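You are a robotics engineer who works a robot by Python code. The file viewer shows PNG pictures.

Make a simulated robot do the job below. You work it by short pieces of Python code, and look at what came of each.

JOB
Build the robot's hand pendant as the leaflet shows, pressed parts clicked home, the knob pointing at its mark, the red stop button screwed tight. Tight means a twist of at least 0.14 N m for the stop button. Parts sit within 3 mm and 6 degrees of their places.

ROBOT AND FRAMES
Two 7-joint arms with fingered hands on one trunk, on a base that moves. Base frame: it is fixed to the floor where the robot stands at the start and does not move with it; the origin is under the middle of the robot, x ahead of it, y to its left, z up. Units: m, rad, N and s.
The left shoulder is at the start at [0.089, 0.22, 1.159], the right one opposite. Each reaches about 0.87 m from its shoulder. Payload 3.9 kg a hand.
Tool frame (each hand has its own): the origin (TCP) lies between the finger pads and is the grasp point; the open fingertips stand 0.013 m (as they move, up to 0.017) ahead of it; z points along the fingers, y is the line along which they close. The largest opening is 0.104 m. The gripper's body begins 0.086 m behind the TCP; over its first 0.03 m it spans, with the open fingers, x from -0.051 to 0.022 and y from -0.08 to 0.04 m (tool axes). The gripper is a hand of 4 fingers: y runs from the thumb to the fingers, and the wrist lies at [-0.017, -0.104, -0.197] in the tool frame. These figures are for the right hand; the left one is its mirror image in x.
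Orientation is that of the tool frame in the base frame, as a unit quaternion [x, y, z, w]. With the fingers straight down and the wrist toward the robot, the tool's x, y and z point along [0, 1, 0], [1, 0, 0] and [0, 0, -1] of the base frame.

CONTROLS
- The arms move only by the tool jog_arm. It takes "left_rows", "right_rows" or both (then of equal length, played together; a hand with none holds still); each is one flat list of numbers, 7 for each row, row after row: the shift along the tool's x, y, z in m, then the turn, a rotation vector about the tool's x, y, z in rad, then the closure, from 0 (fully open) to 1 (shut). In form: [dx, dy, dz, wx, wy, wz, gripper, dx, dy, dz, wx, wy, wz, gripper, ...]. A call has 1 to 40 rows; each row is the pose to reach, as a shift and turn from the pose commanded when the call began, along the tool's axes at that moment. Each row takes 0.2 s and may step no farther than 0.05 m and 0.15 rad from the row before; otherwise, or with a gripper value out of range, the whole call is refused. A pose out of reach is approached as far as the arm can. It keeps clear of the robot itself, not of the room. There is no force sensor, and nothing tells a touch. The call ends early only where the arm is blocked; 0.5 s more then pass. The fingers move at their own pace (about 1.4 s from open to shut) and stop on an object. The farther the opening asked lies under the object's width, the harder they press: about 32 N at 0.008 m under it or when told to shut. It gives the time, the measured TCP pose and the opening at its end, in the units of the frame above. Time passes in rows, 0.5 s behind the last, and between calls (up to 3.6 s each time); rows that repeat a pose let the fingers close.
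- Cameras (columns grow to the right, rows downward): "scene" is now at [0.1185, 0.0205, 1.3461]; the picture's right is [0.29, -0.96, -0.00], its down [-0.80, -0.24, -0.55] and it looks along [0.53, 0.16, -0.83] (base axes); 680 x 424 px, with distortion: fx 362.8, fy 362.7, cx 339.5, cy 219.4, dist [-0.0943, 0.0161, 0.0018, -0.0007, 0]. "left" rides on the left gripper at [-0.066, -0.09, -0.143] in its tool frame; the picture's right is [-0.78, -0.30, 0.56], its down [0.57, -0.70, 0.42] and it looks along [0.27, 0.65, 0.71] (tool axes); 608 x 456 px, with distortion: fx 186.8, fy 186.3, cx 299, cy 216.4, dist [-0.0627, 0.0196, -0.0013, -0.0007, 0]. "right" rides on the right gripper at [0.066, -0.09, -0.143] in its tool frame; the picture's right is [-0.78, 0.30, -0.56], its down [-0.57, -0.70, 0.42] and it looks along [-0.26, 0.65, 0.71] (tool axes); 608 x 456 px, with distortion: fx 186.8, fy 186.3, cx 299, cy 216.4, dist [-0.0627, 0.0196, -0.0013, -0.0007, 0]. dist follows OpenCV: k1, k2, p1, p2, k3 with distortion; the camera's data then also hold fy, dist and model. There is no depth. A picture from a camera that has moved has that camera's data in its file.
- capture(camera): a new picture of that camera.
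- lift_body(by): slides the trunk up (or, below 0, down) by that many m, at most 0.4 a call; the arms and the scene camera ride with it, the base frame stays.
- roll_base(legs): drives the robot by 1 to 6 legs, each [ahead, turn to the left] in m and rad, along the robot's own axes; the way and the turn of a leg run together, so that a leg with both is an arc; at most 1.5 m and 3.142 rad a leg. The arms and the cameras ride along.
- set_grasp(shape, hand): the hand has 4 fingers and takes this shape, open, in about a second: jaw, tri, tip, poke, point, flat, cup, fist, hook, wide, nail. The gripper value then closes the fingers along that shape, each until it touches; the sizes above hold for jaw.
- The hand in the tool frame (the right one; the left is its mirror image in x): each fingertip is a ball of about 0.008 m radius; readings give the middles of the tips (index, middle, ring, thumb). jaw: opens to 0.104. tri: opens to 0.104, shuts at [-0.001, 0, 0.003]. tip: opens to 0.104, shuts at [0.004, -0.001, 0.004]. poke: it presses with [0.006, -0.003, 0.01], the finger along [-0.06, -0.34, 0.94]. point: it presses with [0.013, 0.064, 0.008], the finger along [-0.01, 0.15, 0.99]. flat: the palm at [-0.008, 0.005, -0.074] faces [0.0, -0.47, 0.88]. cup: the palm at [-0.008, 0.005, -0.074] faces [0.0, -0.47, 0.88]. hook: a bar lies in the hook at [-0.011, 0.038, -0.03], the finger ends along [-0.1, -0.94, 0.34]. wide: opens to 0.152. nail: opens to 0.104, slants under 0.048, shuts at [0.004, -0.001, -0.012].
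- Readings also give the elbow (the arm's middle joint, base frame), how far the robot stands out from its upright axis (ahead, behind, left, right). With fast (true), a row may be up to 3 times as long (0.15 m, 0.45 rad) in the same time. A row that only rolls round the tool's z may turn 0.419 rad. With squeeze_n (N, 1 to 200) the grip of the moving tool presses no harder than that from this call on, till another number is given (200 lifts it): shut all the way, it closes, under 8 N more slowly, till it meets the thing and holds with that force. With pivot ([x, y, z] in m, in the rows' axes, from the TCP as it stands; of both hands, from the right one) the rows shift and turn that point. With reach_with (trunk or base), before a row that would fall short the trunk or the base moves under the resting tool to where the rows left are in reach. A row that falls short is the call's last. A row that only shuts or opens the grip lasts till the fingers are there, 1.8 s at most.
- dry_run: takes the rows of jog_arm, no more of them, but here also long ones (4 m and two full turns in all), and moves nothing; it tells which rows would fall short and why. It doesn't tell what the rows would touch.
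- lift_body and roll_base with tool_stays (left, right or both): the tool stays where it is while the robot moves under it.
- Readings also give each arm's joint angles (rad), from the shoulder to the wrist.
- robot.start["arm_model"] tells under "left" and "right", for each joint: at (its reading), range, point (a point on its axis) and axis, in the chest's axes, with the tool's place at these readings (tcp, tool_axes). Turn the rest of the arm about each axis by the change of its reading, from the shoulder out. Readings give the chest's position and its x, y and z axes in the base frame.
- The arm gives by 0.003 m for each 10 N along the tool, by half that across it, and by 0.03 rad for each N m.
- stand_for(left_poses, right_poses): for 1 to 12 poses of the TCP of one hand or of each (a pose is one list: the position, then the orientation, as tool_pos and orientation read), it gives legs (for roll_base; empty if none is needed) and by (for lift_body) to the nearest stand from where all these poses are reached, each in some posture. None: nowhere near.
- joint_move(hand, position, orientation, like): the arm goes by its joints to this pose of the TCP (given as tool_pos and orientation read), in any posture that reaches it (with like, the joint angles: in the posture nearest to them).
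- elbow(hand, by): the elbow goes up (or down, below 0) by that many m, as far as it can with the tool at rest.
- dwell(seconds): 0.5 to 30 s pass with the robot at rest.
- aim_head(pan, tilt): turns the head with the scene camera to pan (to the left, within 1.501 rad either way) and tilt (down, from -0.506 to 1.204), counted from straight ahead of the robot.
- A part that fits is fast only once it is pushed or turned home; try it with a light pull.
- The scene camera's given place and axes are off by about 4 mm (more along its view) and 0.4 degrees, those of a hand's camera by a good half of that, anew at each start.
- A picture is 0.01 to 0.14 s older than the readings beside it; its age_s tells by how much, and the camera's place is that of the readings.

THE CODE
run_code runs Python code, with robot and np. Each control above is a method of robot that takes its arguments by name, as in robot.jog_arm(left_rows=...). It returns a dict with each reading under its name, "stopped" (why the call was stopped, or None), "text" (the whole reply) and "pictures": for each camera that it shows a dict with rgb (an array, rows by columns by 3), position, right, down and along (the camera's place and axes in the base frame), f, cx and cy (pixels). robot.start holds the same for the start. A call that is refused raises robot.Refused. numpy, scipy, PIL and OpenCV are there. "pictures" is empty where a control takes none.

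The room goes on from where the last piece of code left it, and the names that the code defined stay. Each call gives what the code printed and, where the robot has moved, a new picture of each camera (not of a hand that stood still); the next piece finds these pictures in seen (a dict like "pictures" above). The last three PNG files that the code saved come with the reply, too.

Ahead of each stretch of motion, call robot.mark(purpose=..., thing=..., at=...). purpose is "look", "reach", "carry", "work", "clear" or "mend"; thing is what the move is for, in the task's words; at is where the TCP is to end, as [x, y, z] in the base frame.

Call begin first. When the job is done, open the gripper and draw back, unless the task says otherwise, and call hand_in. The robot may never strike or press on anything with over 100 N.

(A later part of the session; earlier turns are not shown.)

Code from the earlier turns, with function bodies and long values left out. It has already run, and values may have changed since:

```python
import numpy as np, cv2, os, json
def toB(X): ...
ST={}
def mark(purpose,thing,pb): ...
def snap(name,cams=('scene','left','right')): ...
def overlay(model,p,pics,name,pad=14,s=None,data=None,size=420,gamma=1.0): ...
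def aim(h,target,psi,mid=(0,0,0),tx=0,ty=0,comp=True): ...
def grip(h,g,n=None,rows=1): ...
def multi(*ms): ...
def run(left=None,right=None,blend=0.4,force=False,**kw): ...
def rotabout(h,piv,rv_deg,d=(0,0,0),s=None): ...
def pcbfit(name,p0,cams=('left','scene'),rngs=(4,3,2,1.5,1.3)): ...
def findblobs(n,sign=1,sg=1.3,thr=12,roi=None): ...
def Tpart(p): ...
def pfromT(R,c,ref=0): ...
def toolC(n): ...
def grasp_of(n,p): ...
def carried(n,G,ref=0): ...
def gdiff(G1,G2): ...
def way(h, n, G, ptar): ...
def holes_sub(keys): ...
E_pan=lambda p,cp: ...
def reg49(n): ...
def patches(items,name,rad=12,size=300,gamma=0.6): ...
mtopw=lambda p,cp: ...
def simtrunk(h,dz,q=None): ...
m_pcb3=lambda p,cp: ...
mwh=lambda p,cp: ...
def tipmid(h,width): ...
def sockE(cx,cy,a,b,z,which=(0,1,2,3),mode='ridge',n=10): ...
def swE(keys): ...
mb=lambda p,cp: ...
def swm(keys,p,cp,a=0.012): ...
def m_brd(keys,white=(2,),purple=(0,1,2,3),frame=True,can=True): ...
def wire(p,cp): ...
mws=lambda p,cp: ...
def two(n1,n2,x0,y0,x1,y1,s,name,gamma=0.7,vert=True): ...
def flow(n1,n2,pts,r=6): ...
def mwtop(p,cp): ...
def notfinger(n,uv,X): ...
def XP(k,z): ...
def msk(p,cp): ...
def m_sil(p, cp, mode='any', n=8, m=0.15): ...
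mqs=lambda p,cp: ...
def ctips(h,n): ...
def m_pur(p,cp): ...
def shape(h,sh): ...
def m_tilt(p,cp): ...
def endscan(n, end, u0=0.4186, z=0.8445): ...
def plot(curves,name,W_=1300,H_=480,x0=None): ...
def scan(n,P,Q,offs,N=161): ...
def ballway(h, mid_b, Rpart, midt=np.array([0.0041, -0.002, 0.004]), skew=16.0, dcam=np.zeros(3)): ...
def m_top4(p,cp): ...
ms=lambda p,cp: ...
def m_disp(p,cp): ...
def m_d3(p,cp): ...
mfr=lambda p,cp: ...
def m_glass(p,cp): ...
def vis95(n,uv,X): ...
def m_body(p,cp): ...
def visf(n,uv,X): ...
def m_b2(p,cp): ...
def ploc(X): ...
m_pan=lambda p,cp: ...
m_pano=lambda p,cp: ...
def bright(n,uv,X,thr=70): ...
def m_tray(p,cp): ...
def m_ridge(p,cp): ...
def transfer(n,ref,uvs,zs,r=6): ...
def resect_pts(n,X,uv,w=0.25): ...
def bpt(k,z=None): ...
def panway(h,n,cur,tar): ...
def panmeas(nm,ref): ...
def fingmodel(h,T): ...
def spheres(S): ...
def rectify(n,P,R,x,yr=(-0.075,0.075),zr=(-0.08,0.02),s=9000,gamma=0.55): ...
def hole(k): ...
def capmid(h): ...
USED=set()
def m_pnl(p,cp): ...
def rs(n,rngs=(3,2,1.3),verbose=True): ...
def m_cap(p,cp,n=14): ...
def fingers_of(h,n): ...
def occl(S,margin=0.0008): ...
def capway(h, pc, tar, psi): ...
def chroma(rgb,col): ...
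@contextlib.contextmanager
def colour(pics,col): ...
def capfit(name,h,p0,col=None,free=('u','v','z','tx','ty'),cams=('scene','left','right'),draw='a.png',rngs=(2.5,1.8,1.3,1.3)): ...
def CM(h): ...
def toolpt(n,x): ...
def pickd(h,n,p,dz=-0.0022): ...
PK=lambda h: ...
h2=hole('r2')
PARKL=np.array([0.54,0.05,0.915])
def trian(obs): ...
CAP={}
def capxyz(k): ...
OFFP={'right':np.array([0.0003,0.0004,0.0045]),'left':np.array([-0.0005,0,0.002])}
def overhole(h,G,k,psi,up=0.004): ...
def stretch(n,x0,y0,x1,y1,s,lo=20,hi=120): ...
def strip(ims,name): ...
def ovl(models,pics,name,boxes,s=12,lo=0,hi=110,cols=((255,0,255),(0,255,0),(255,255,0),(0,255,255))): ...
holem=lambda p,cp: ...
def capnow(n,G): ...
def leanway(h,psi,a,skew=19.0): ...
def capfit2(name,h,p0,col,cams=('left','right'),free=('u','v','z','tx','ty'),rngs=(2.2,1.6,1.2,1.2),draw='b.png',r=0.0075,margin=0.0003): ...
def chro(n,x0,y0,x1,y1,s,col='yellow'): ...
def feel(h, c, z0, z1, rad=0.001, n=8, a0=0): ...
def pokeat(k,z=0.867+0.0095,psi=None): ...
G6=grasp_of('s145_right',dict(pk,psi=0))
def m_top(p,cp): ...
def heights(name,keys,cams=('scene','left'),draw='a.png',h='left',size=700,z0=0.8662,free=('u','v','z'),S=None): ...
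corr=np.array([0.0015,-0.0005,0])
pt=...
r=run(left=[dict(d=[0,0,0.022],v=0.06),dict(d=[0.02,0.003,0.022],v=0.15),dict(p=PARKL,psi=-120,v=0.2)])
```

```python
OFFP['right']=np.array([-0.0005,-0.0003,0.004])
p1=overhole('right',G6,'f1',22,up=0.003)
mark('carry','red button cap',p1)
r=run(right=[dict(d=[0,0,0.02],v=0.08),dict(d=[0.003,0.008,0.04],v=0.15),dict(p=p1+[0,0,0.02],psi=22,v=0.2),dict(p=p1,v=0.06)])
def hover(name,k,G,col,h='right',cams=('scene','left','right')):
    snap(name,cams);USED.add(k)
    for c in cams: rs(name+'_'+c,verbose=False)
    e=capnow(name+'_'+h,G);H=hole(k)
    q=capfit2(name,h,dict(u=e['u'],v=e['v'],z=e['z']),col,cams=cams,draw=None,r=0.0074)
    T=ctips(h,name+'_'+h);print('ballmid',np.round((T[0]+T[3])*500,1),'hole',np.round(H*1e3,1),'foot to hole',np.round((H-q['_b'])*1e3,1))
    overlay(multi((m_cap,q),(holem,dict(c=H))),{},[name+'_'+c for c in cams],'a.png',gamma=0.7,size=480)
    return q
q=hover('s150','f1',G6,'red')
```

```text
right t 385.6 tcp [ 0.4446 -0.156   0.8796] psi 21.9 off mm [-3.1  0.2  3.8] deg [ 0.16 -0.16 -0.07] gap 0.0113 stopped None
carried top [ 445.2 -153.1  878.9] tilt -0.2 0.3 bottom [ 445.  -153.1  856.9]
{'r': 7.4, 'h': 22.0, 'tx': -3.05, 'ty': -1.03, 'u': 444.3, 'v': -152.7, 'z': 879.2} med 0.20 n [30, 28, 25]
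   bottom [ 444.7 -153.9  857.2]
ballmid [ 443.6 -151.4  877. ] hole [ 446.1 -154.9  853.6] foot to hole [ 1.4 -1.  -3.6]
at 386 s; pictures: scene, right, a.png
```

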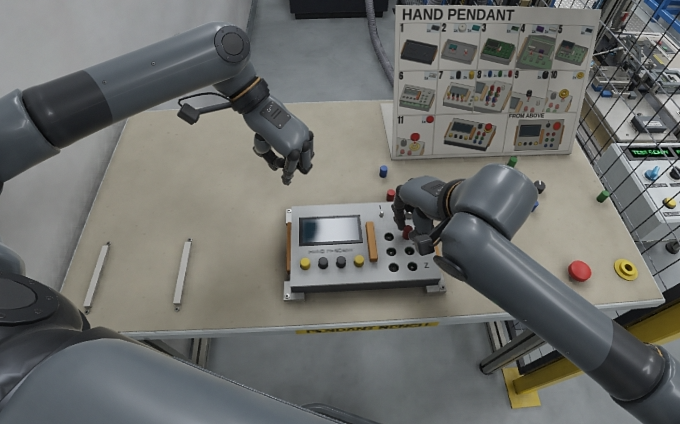

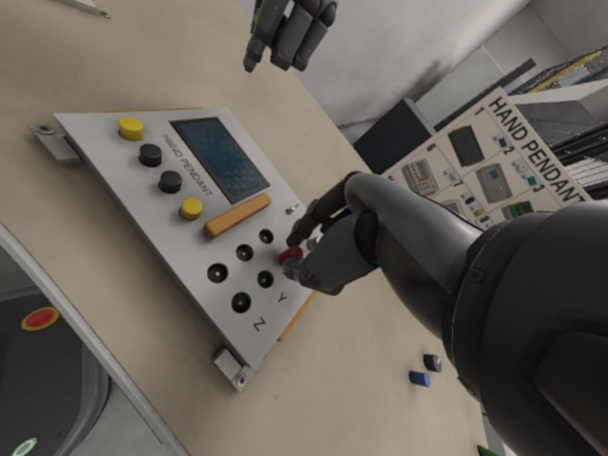

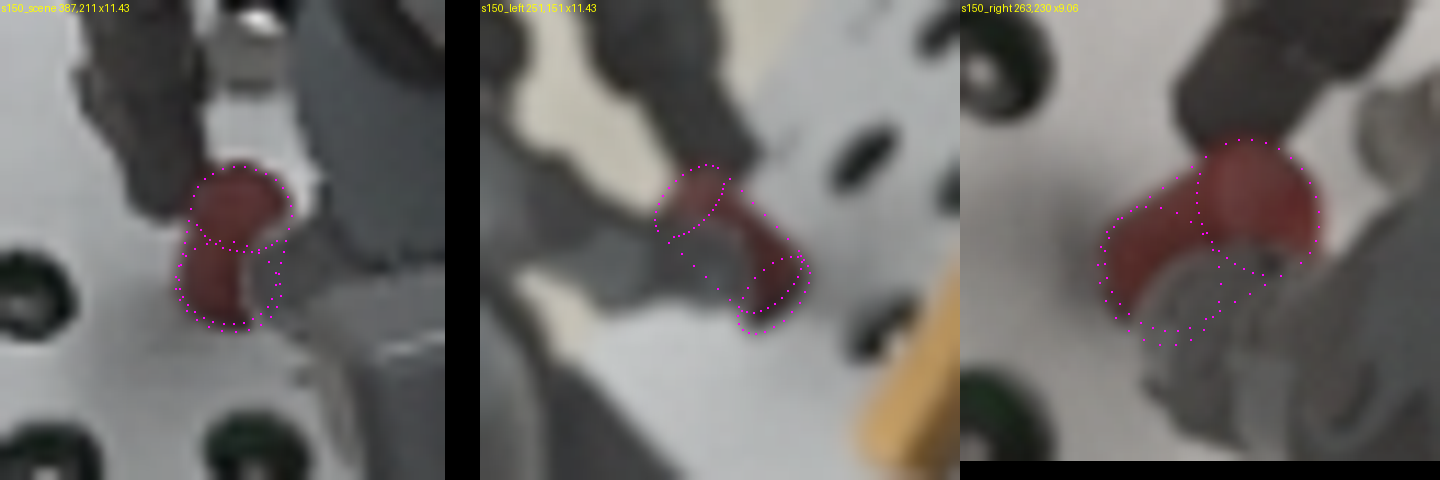

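```python
def dip(name,k,q,prev,col,thing,h='right',cams=('scene','left','right'),depth=0.0028):
    H=hole(k);d=H-q['_b'];G=grasp_of(prev+'_'+h,dict(q,psi=0));p=ST[h][:3]+d+[0,0,-depth]
    mark('carry',thing,p+[0,0,-0.006])
    r=run(**{h:[dict(d=[d[0],d[1],d[2]*0.4],v=0.012),dict(p=p,v=0.012)]},blend=0.2)
    snap(name,cams)
    for c in cams: rs(name+'_'+c,verbose=False)
    e=capnow(name+'_'+h,G);print('expected top',round(875.6-depth*1e3,1))
    q2=capfit2(name,h,dict(u=e['u'],v=e['v'],z=e['z']+0.0005,h=0.0205),col,cams=cams,draw=None,r=0.0074)
    overlay(multi((m_cap,q2),(holem,dict(c=H))),{},[name+'_'+c for c in cams],'a.png',gamma=0.7,size=480)
    return q2,e
q2,e=dip('s151','f1',q,'s150','red','red button cap')
```

```text
right t 386.7 tcp [ 0.4486 -0.1583  0.874 ] psi 21.9 off mm [-0.6 -1.1  4.6] deg [ 0.16 -0.16 -0.07] gap 0.0097 stopped None
carried top [ 446.2 -154.5  873.3] tilt -3.0 -1.0 bottom [ 446.6 -155.7  851.3]
expected top 872.8
{'r': 7.4, 'h': 20.5, 'tx': -1.17, 'ty': -3.23, 'u': 444.6, 'v': -154.6, 'z': 874.1} med 0.15 n [35, 24, 24]
   bottom [ 445.8 -155.   853.6]
at 387 s; pictures: scene, right, a.png
```

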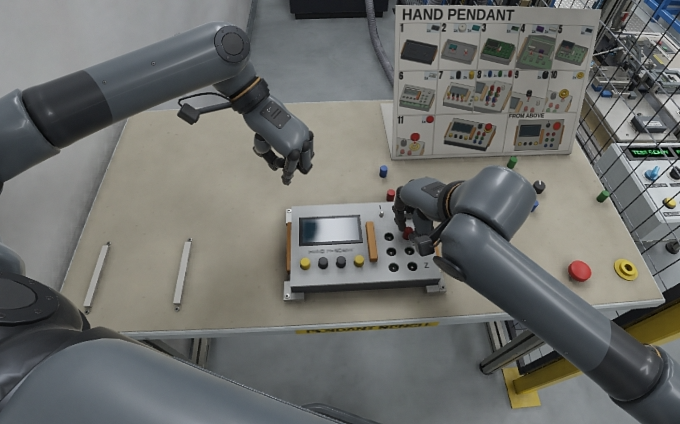

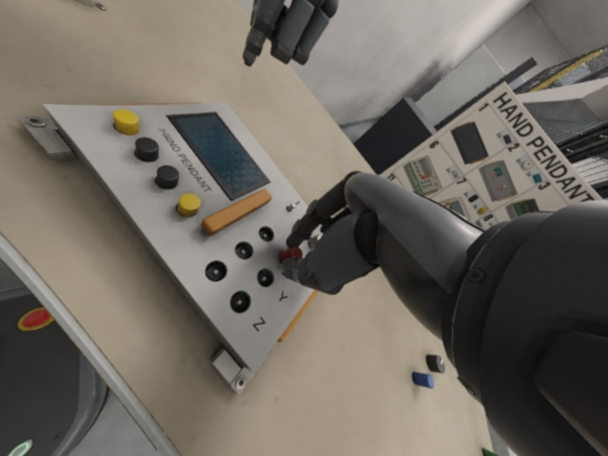

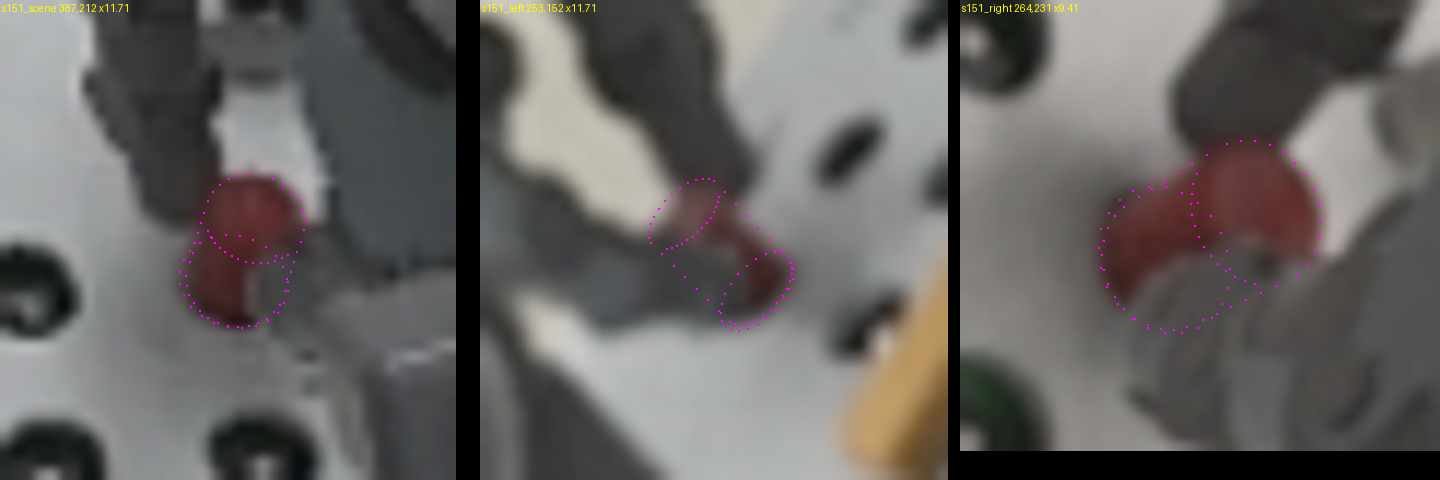

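```python
def seat(thing,d,h='right',lim=0.0062):
    p=ST[h][:3]+d
    mark('carry',thing,p)
    r=run(**{h:[dict(p=p,v=0.018)]},blend=0.2)
    zr=toB(np.array(r[h+'_tool_pos']))[2]-ST[h][2]
    if zr>lim:raise RuntimeError('held up %.4f'%zr)
    mark('clear',thing,p+[0,0,0.025])
    return grip(h,0.80)
def fetch(name,key,psi,thing,col,via=(0,0,0.045),lean=0,cams=('scene','right'),left=None,up=0.012,g=0.77):
    o=leanway('right',psi,lean)
    pr=aim('right',capxyz(key)+[0,0,-0.0022+up],o['psi'],CM('right'),o['tx'],o['ty'])
    mark('reach',thing,pr)
    r=run(right=[dict(d=[0,0,0.02],v=0.08),dict(d=[0.003,-0.003,0.018],g=g,v=0.15),dict(p=pr+via,v=0.22,**o),dict(p=pr+[0,0,0.012],v=0.12),dict(p=pr,v=0.06)],left=left)
    snap(name)
    for c in('scene','left','right'):
        try:rs(name+'_'+c,verbose=(c=='right'))
        except Exception as ex:print(ex)
    pk=capfit(name,'right',CAP[key],col,free=('u','v'),cams=cams,draw='b.png')
    d=pickd('right',name+'_right',pk);print('pick move',np.round(d*1e3,1))
    return pk,d
seat('red button cap',[0.0007,0,-0.0062])
pk,dR=fetch('s152','red1',50,'red button cap','red',via=(0,0,0.04))
Q=heights('s152',['f1'],h='right')
```

```text
right t 387.6 tcp [ 0.449  -0.1575  0.8682] psi 22.1 off mm [-0.9 -0.3  5. ] deg [ 0.32 -0.16  0.08] gap 0.0097 stopped None
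right t 389.1 tcp [ 0.4486 -0.1577  0.868 ] psi 22.0 off mm [-1.3 -0.6  4.8] deg [ 0.24 -0.08  0.04] gap 0.0212 stopped None
[[  7.6  17.3   3.9]
 [-10.7  -2.7 -56.9]
 [-29.6  -4.3 -64. ]
 [  0.6 -21.2   3.2]]
right t 391.4 tcp [ 0.5572 -0.1442  0.8556] psi 50.1 off mm [-0.4 -0.1  2.9] deg [ 0.18 -0.37  0.07] gap 0.0234 stopped None
resect s152_right [-0.7 -2.6 -0.6 -0.2  1.1 -0.5] n 133 med 0.20
{'r': 7.5, 'h': 22.0, 'tx': 0.0, 'ty': 0.0, 'u': 553.0, 'v': -142.8, 'z': 842.7} med 0.30 n [40, 29]
bottom [ 552.9885 -142.8115  820.7   ]
pick move [  0.6  -1.4 -14. ]
f1 {'u': 447.2, 'v': -154.8, 'z': 866.7, 'r': 7.4} med 0.17 n [28, 27]
at 391 s; pictures: scene, right, b.png, a.png
```

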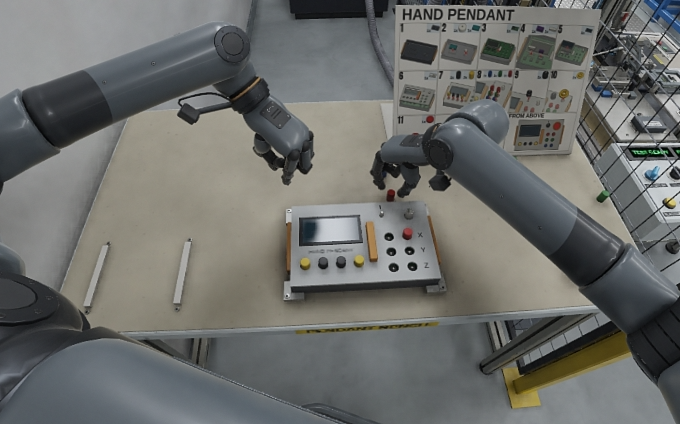

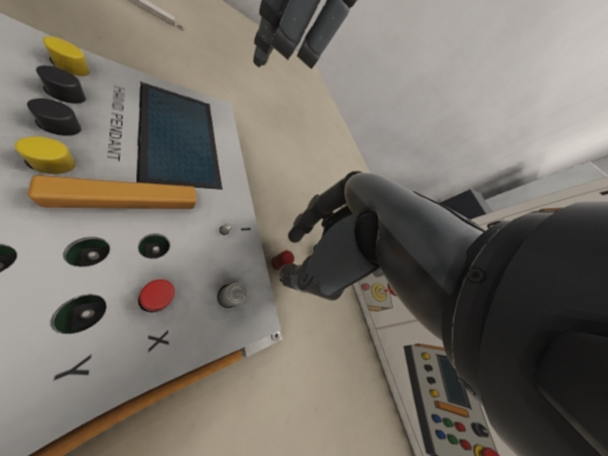

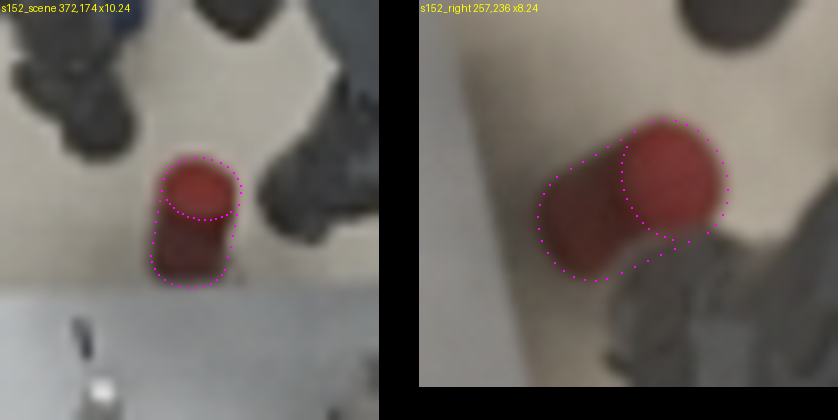

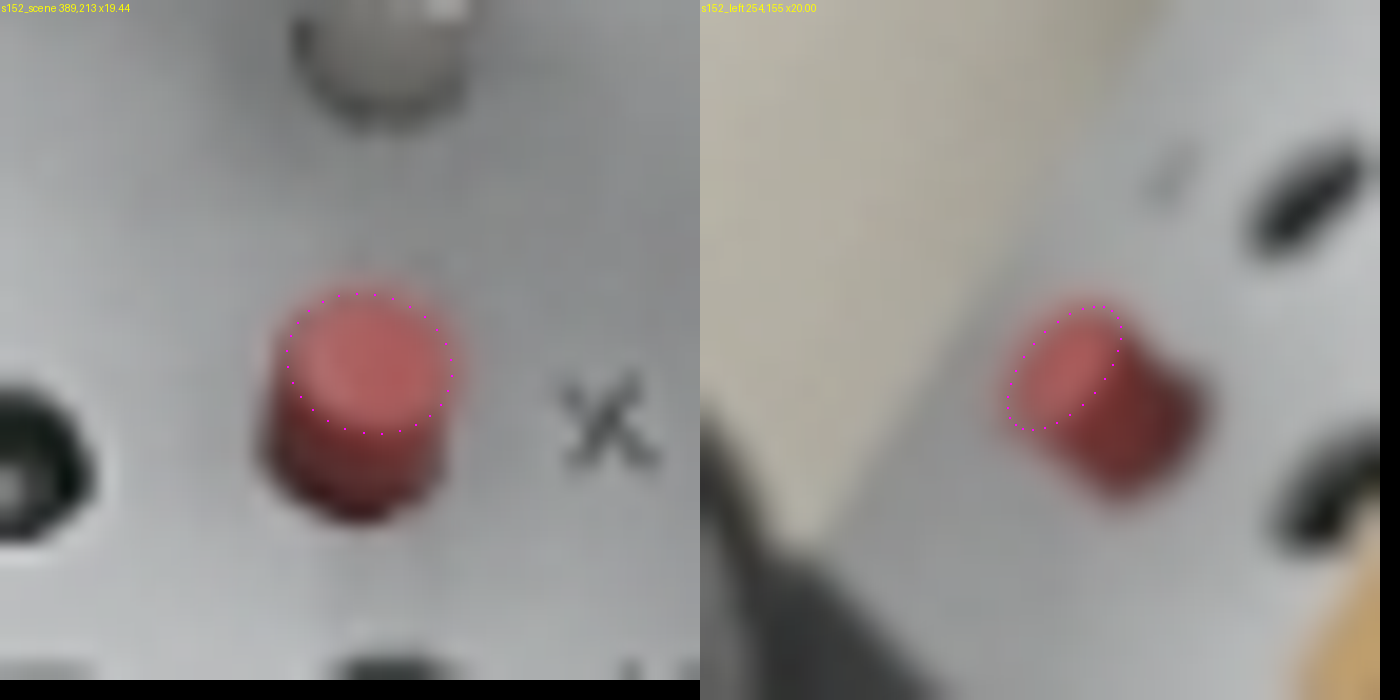

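```python
def CM(h):return np.array([0.0026*(1 if h=='right' else -1),-0.0012,0.0032])
def take(name,key,pk,dR,thing,col,cams=('scene','right'),n=10):
    mark('reach',thing,ST['right'][:3]+dR)
    r=run(right=[dict(d=dR,v=0.05)]);r=grip('right',1.0,n)
    if not 0.007<r['right_finger_gap']<0.0145:raise RuntimeError('gap')
    snap(name,('scene','right'))
    for c in('scene','right'):rs(name+'_'+c,verbose=False)
    pk=capfit(name,'right',dict(CAP[key],u=pk['u'],v=pk['v']),col,free=('u','v'),cams=cams,draw='b.png')
    G=grasp_of(name+'_right',dict(pk,psi=0));print('in hand',np.round(G[1]*1e3,1));return G
def bring(name,G,k,psi,thing,col,lean=0,lift=(0,0,0.045),via=0.022):
    o=leanway('right',psi,lean);H=hole(k)
    p1=aim('right',[H[0],H[1],0.8536+0.022+0.003],o['psi'],G[1],o['tx'],o['ty'],comp=False)-OFFP['right']
    mark('carry',thing,p1)
    r=run(right=[dict(d=[0,0,0.02],v=0.08),dict(d=lift,v=0.15),dict(p=p1+[0,0,via],v=0.2,**o),dict(p=p1,v=0.06)])
    return hover(name,k,G,col)
G7=take('s153','red1',pk,np.array([-0.0002,-0.0007,-0.0135]),'red button cap','red')
q=bring('s154',G7,'n1',22,'red button cap','red',via=0.024)
```

```text
right t 392.6 tcp [ 0.5556 -0.1456  0.8432] psi 50.0 off mm [-1.8 -0.7  4. ] deg [ 0.18 -0.37 -0.04] gap 0.0234 stopped None
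right t 393.9 tcp [ 0.5556 -0.1458  0.8433] psi 50.0 off mm [-1.7 -0.9  4.1] deg [ 0.18 -0.37 -0.04] gap 0.0121 stopped None
[[  8.   11.8   4.4]
 [-11.   -3.8 -51.1]
 [-29.8  -7.5 -58.9]
 [ -0.6 -12.3   2.7]]
{'r': 7.5, 'h': 22.0, 'tx': 0.0, 'ty': 0.0, 'u': 554.4, 'v': -143.2, 'z': 842.7} med 0.20 n [26, 22]
bottom [ 554.4049 -143.1675  820.7   ]
in hand [ 1.1 -0.4  0.7]
right t 396.6 tcp [ 0.4464 -0.1232  0.8807] psi 21.9 off mm [-0.8  0.2  5.4] deg [ 0.41 -0.24 -0.07] gap 0.011 stopped None
carried top [ 445.4 -120.7  879.7] tilt 0.4 0.3 bottom [ 445.2 -120.6  857.7]
{'r': 7.4, 'h': 22.0, 'tx': -1.42, 'ty': 0.37, 'u': 445.0, 'v': -119.9, 'z': 878.8} med 0.17 n [22, 21, 28]
   bottom [ 444.8 -120.4  856.8]
ballmid [ 444.3 -118.   876.9] hole [ 445.9 -122.8  853.6] foot to hole [ 1.1 -2.4 -3.2]
at 397 s; pictures: scene, right, b.png, a.png
```

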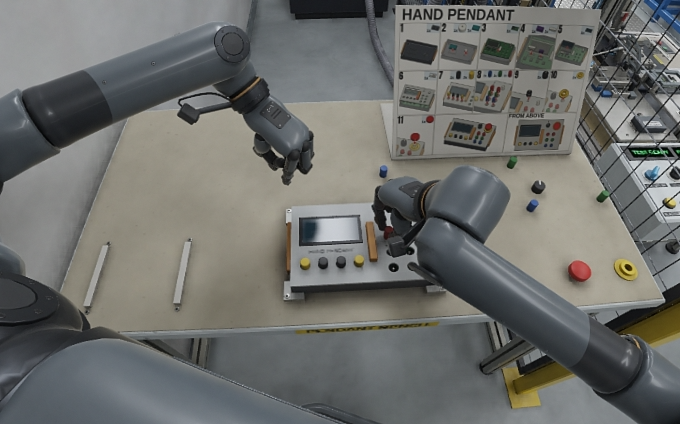

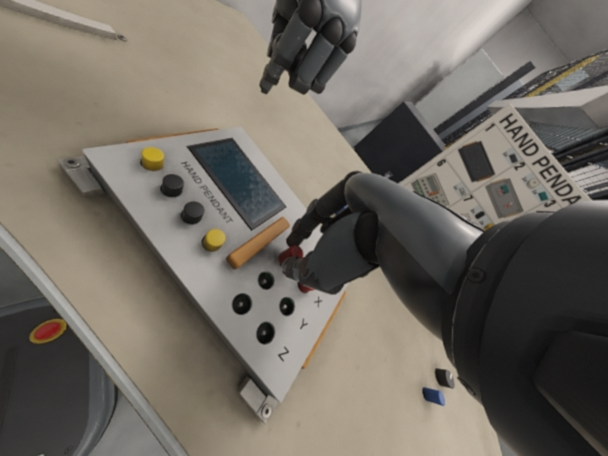

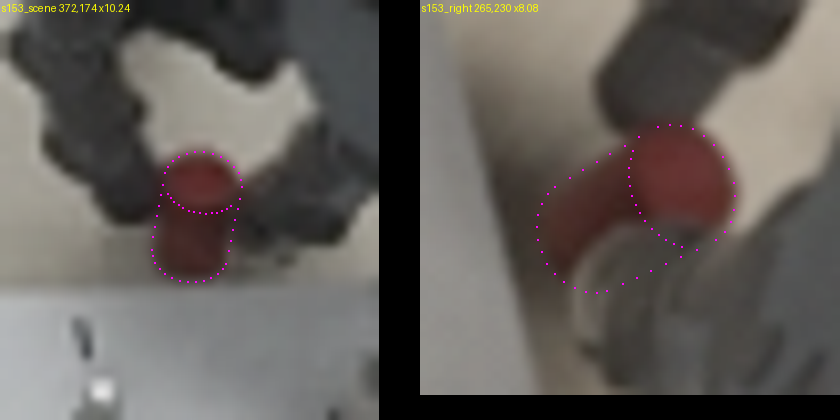

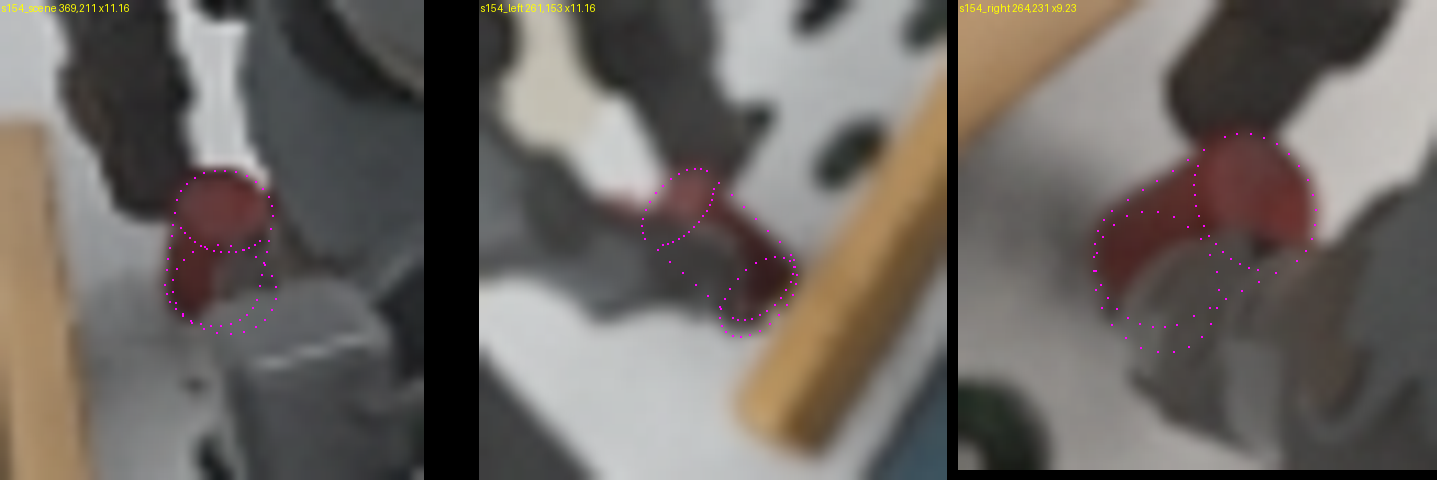

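```python
def dip(name,k,q,prev,col,thing,h='right',cams=('scene','left','right'),depth=0.0028,gain=0.78):
    H=hole(k);d=(H-q['_b'])*[gain,gain,1];G=grasp_of(prev+'_'+h,dict(q,psi=0));p=ST[h][:3]+d+[0,0,-depth]
    mark('carry',thing,p+[0,0,-0.006])
    r=run(**{h:[dict(d=[d[0],d[1],d[2]*0.4],v=0.012),dict(p=p,v=0.012)]},blend=0.2)
    snap(name,cams)
    for c in cams: rs(name+'_'+c,verbose=False)
    e=capnow(name+'_'+h,G);print('expected top',round(875.6-depth*1e3,1),'hole',np.round(H*1e3,1))
    q2=capfit2(name,h,dict(u=e['u'],v=e['v'],z=e['z']+0.0005,h=0.0205),col,cams=cams,draw=None,r=0.0074)
    overlay(multi((m_cap,q2),(holem,dict(c=H))),{},[name+'_'+c for c in cams],'a.png',gamma=0.7,size=480)
    return q2,e
q2,e=dip('s155','n1',q,'s154','red','red button cap')
```

```text
right t 397.7 tcp [ 0.4479 -0.1256  0.8735] psi 21.9 off mm [-0.2 -0.3  4.2] deg [ 0.49 -0.32 -0.07] gap 0.011 stopped None
carried top [ 446.4 -122.2  872.7] tilt -1.4 0.3 bottom [ 446.3 -122.7  850.7]
expected top 872.8 hole [ 445.9 -122.8  853.6]
{'r': 7.4, 'h': 20.5, 'tx': -1.29, 'ty': -6.35, 'u': 444.6, 'v': -121.5, 'z': 874.2} med 0.28 n [32, 32, 25]
   bottom [ 446.9 -122.   853.8]
at 398 s; pictures: scene, right, a.png
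```

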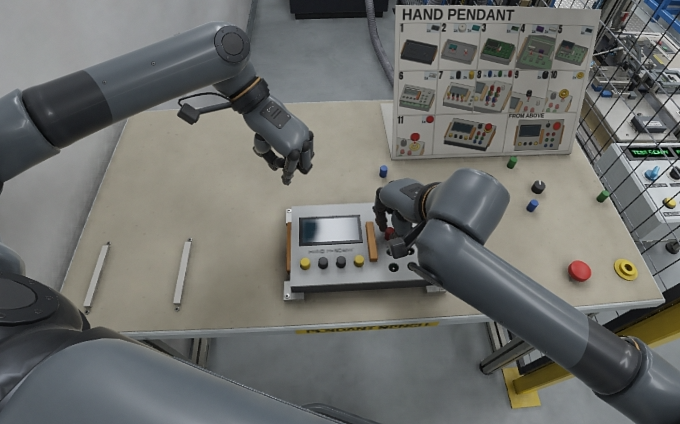

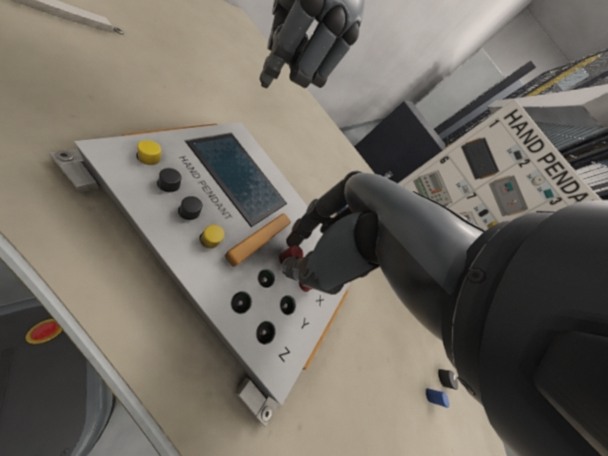

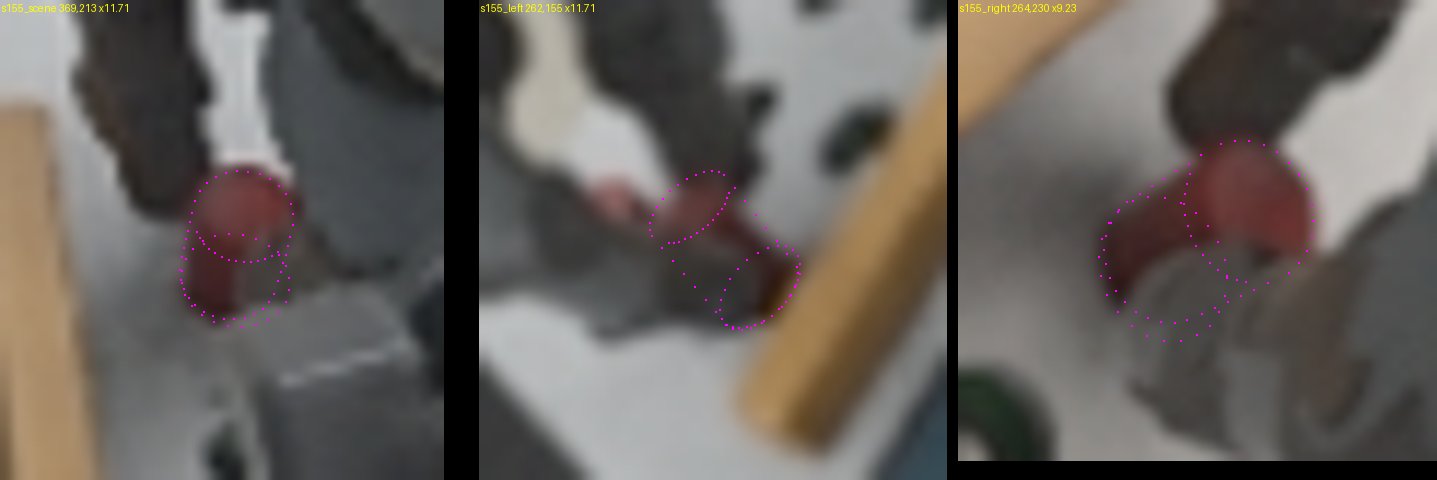

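```python
seat('red button cap',[0.0003,-0.0003,-0.0057])
OFFP['right']=np.array([-0.001,0.001,0.004])
pk,dR=fetch('s156','blue1',24,'blue button cap','blue',via=(-0.01,0,0.04))
Q=heights('s156',['n1','f1'],h='right')
```

```text
right t 398.8 tcp [ 0.4483 -0.1265  0.8672] psi 21.9 off mm [-0.  -1.   3.6] deg [ 0.49 -0.32 -0.07] gap 0.0109 stopped None
right t 400.1 tcp [ 0.4485 -0.1265  0.8671] psi 21.9 off mm [ 0.1 -0.9  3.5] deg [ 0.41 -0.24 -0.07] gap 0.0215 stopped None
[[  7.9  17.    4.1]
 [-11.4  -4.7 -50. ]
 [-29.8  -7.  -57.2]
 [ -0.3 -18.4   3. ]]
right t 402.4 tcp [ 0.6193 -0.1383  0.8585] psi 23.9 off mm [-0.2 -0.3  5.8] deg [ 0.33 -0.15 -0.07] gap 0.0252 stopped None
resect s156_right [-0.6  0.1 -0.5  0.2 -3.1 -0.4] n 32 med 0.08
{'r': 7.5, 'h': 22.0, 'tx': 0.0, 'ty': 0.0, 'u': 616.2, 'v': -136.0, 'z': 842.7} med 0.29 n [33, 32]
bottom [ 616.1617 -135.9723  820.7   ]
pick move [ -0.2  -0.2 -14.7]
n1 {'u': 446.9, 'v': -122.9, 'z': 867.0, 'r': 7.4} med 0.10 n [28, 28]
f1 {'u': 447.2, 'v': -154.9, 'z': 866.6, 'r': 7.4} med 0.19 n [28, 28]
at 402 s; pictures: scene, right, b.png, a.png
```

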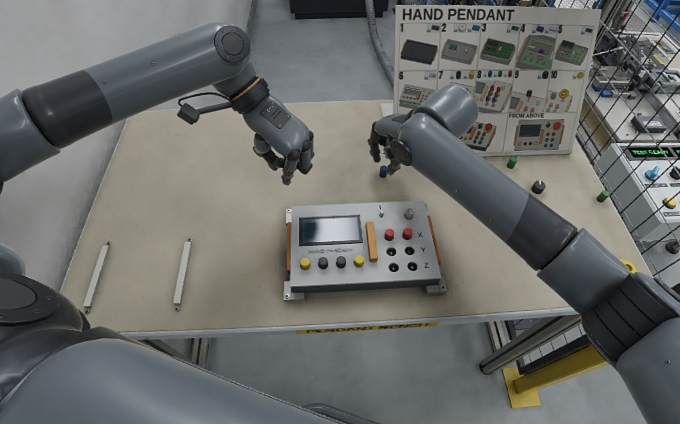

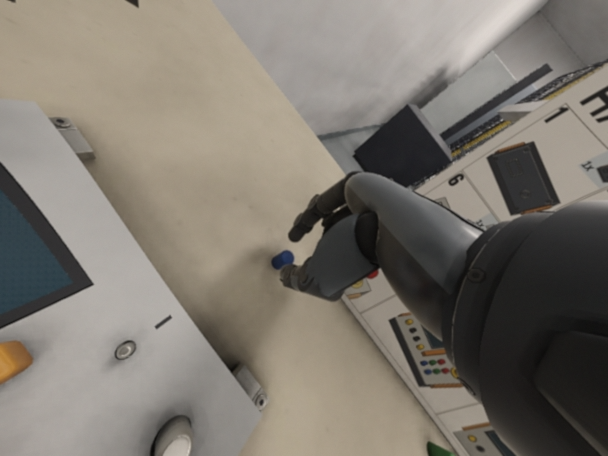

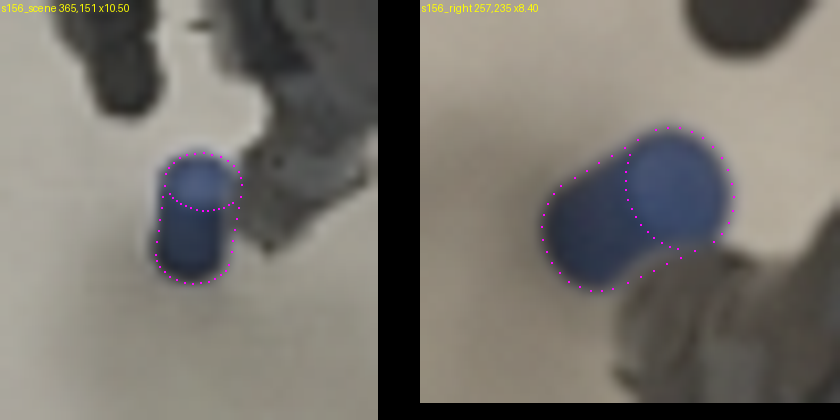

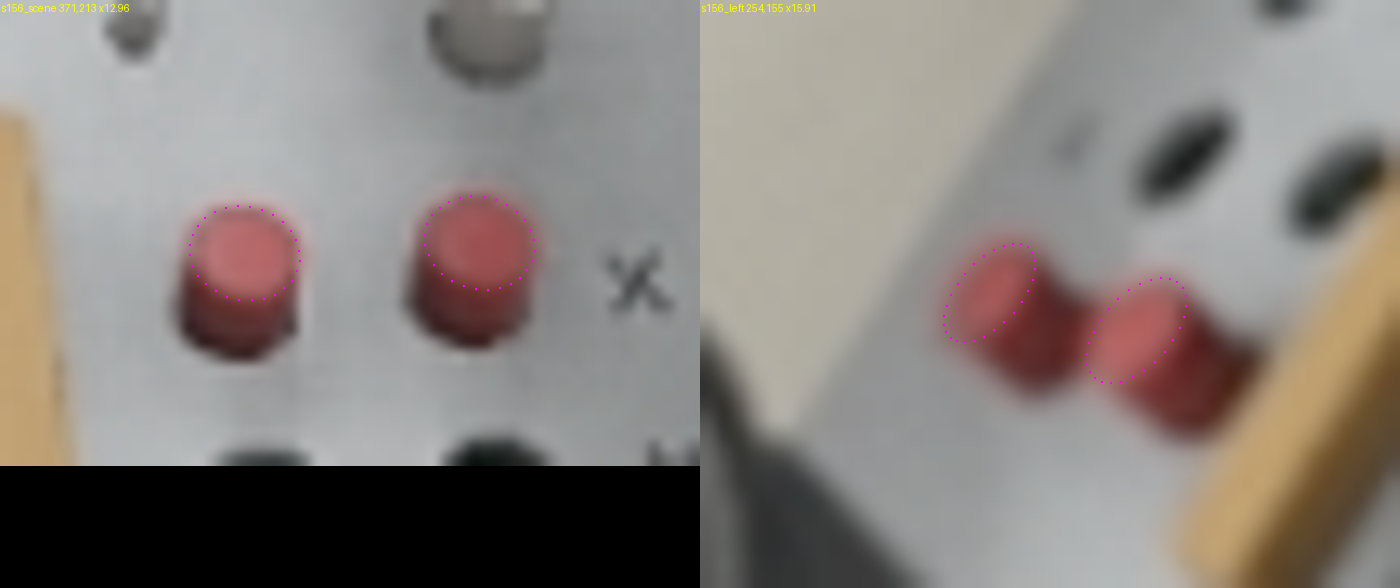

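```python
G8=take('s157','blue1',pk,np.array([0,0,-0.0138]),'blue button cap','blue')
q=bring('s158',G8,'n3',30,'blue button cap','blue',lift=(-0.005,0,0.048),via=0.024)
```

```text
right t 403.7 tcp [ 0.62   -0.1363  0.8433] psi 23.9 off mm [0.4 1.7 4.4] deg [ 0.33 -0.15 -0.07] gap 0.0252 stopped None
right t 405.2 tcp [ 0.62   -0.1363  0.8432] psi 23.9 off mm [0.4 1.7 4.3] deg [ 0.33 -0.15 -0.07] gap 0.0119 stopped None
[[  6.9  11.6   5.1]
 [-10.5  -3.  -50.9]
 [-29.9  -7.3 -59.8]
 [ -0.7 -12.8   2.4]]
{'r': 7.5, 'h': 22.0, 'tx': 0.0, 'ty': 0.0, 'u': 617.7, 'v': -136.1, 'z': 842.7} med 0.18 n [23, 22]
bottom [ 617.6623 -136.0918  820.7   ]
in hand [-0.  -0.9  0.8]
right t 408.1 tcp [ 0.3869 -0.1243  0.8778] psi 30.3 off mm [-0.8 -0.5  2.4] deg [0.24 0.1  0.32] gap 0.0106 stopped None
carried top [ 386.  -124.   878.2] tilt -0.1 0.1 bottom [ 385.9 -124.   856.2]
{'r': 7.4, 'h': 22.0, 'tx': -0.9, 'ty': 2.81, 'u': 387.7, 'v': -123.8, 'z': 876.2} med 0.20 n [32, 15, 23]
   bottom [ 386.6 -124.1  854.2]
ballmid [ 384.7 -121.1  875.3] hole [ 386.  -123.3  853.6] foot to hole [-0.7  0.9 -0.6]
at 408 s; pictures: scene, right, b.png, a.png
```

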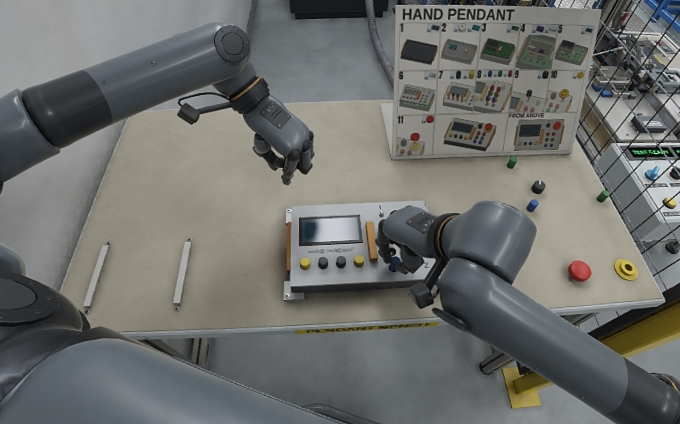

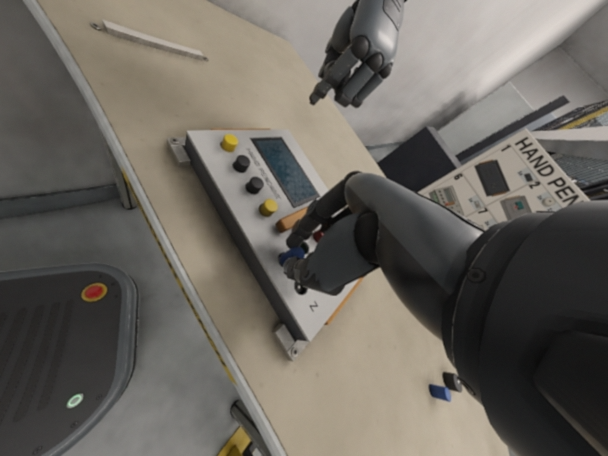

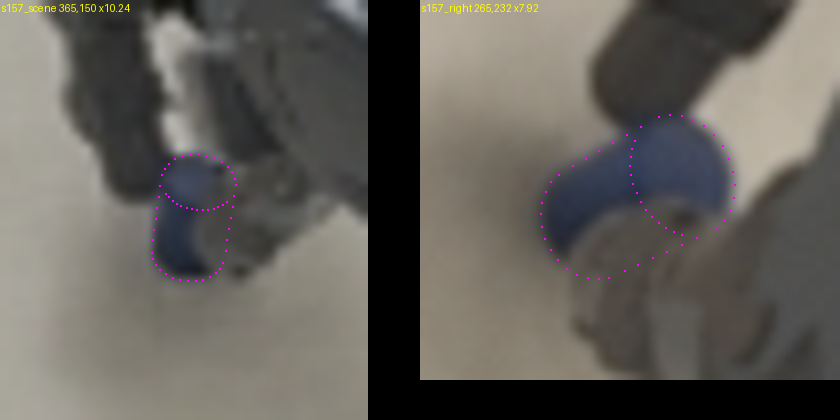

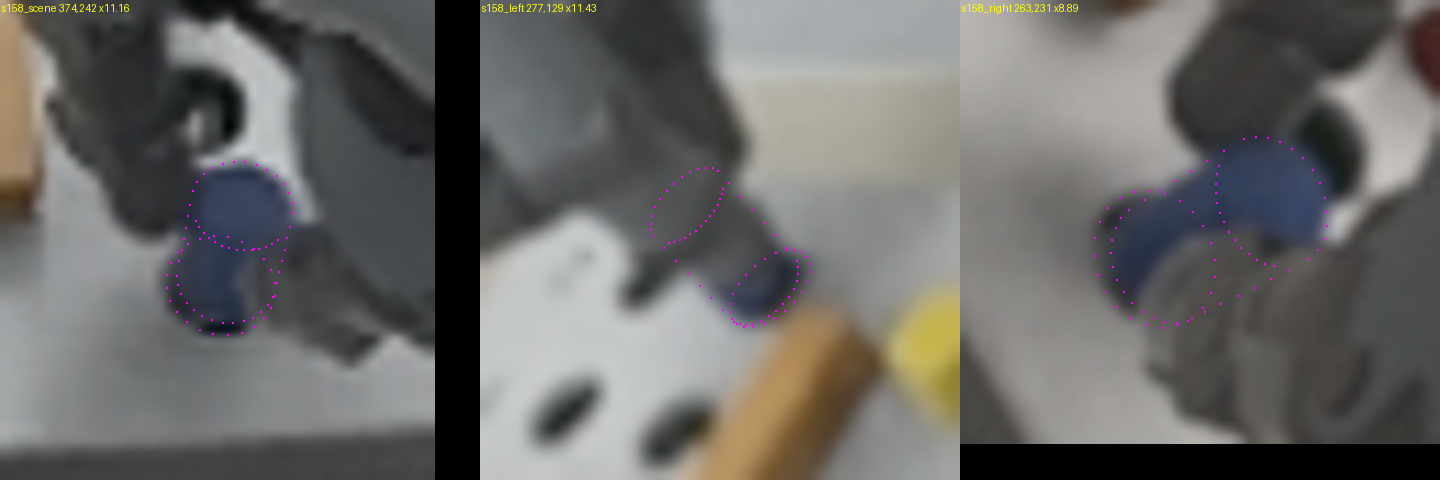

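```python
q=dict(q,u=q['u']-0.0005,z=q['z']+0.001,_b=q['_b']+[-0.0004,0.0001,0.001])
q2,e=dip('s159','n3',q,'s158','blue','blue button cap')
```

```text
right t 408.9 tcp [ 0.3882 -0.1239  0.8758] psi 30.3 off mm [ 0.6 -0.7  4.7] deg [0.24 0.1  0.32] gap 0.0106 stopped None
carried top [ 387.  -123.   873.4] tilt -0.9 2.9 bottom [ 385.9 -123.4  851.4]
expected top 872.8 hole [ 386.  -123.3  853.6]
{'r': 7.4, 'h': 20.5, 'tx': -1.19, 'ty': 1.05, 'u': 387.0, 'v': -122.9, 'z': 873.0} med 0.19 n [26, 10, 22]
   bottom [ 386.6 -123.3  852.5]
at 409 s; pictures: scene, right, a.png
```

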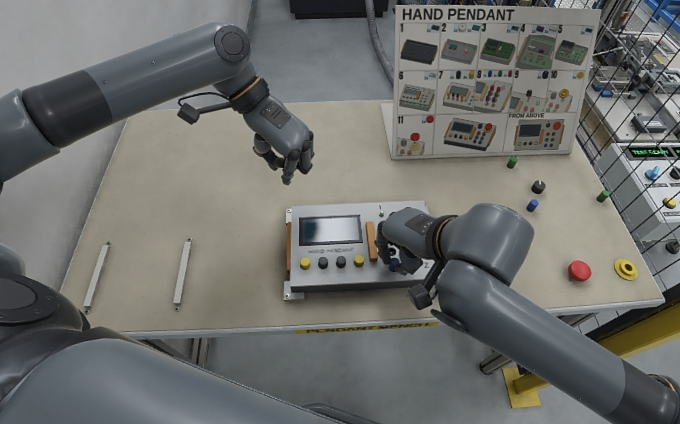

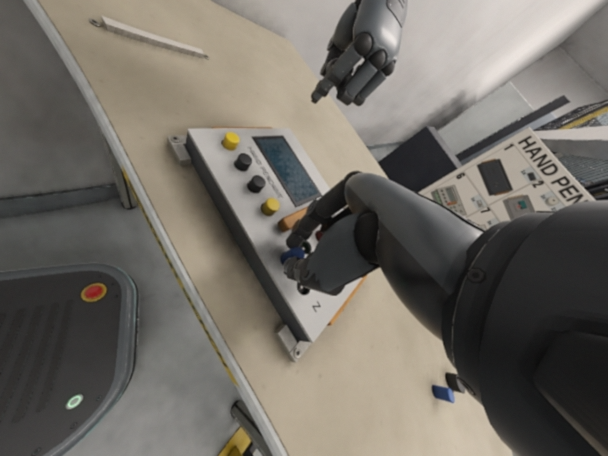

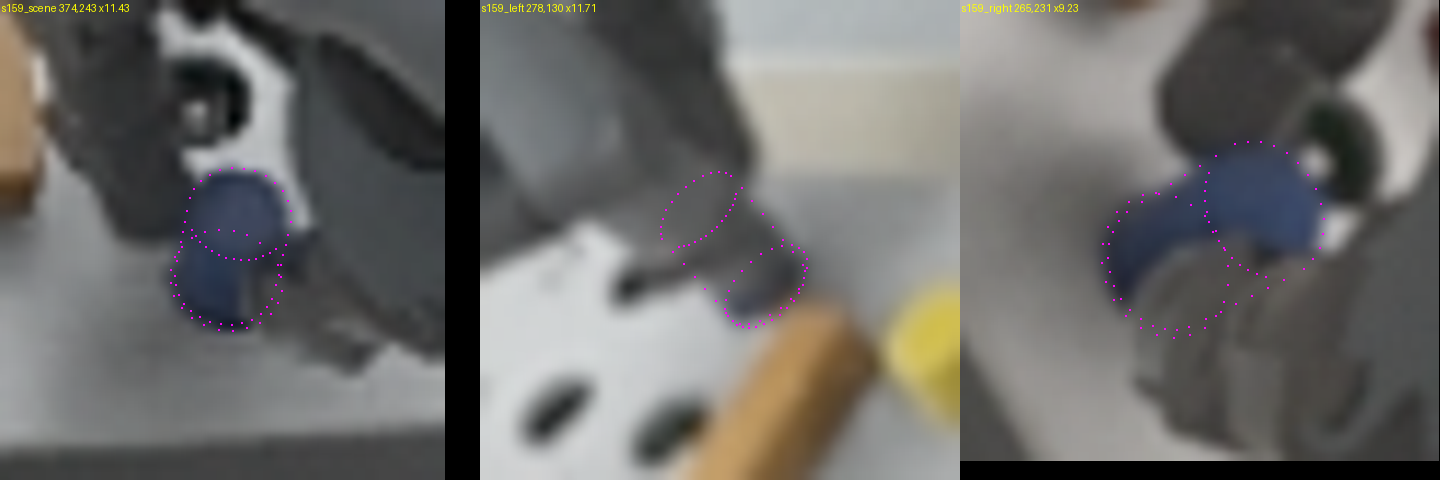

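```python
seat('blue button cap',[-0.0002,-0.0002,-0.006])
pk,dR=fetch('s160','green1',24,'green button cap','green',via=(-0.015,0.01,0.04))
Q=heights('s160',['n1','f1','n3'],h='right')
```

```text
right t 410.0 tcp [ 0.385  -0.1235  0.8688] psi 30.3 off mm [-2.4 -0.1  3.7] deg [0.24 0.1  0.32] gap 0.0107 stopped None
right t 411.5 tcp [ 0.385  -0.1235  0.8689] psi 30.3 off mm [-2.4 -0.1  3.8] deg [0.24 0.1  0.32] gap 0.021 stopped None
[[  7.7  17.2   4.5]
 [-11.1  -4.2 -46.9]
 [-30.2  -6.8 -54.4]
 [ -0.3 -18.4   2.9]]
right t 414.9 tcp [ 0.6341 -0.4234  0.8555] psi 23.9 off mm [ 0.6 -0.6  2.8] deg [ 0.41 -0.4  -0.07] gap 0.024 stopped None
resect s160_right [0. 0. 0. 0. 0. 0.] n 0 med nan
{'r': 7.5, 'h': 22.0, 'tx': 0.0, 'ty': 0.0, 'u': 632.8, 'v': -422.4, 'z': 842.7} med 0.39 n [37, 28]
bottom [ 632.7728 -422.4464  820.7   ]
pick move [  0.4  -1.1 -12.7]
n1 {'u': 446.8, 'v': -122.8, 'z': 866.6, 'r': 7.4} med 0.10 n [28, 28]
f1 {'u': 447.0, 'v': -154.8, 'z': 866.6, 'r': 7.4} med 0.17 n [27, 28]
n3 {'u': 386.4, 'v': -123.2, 'z': 866.8, 'r': 7.4} med 0.10 n [28, 28]
at 415 s; pictures: scene, right, b.png, a.png
```

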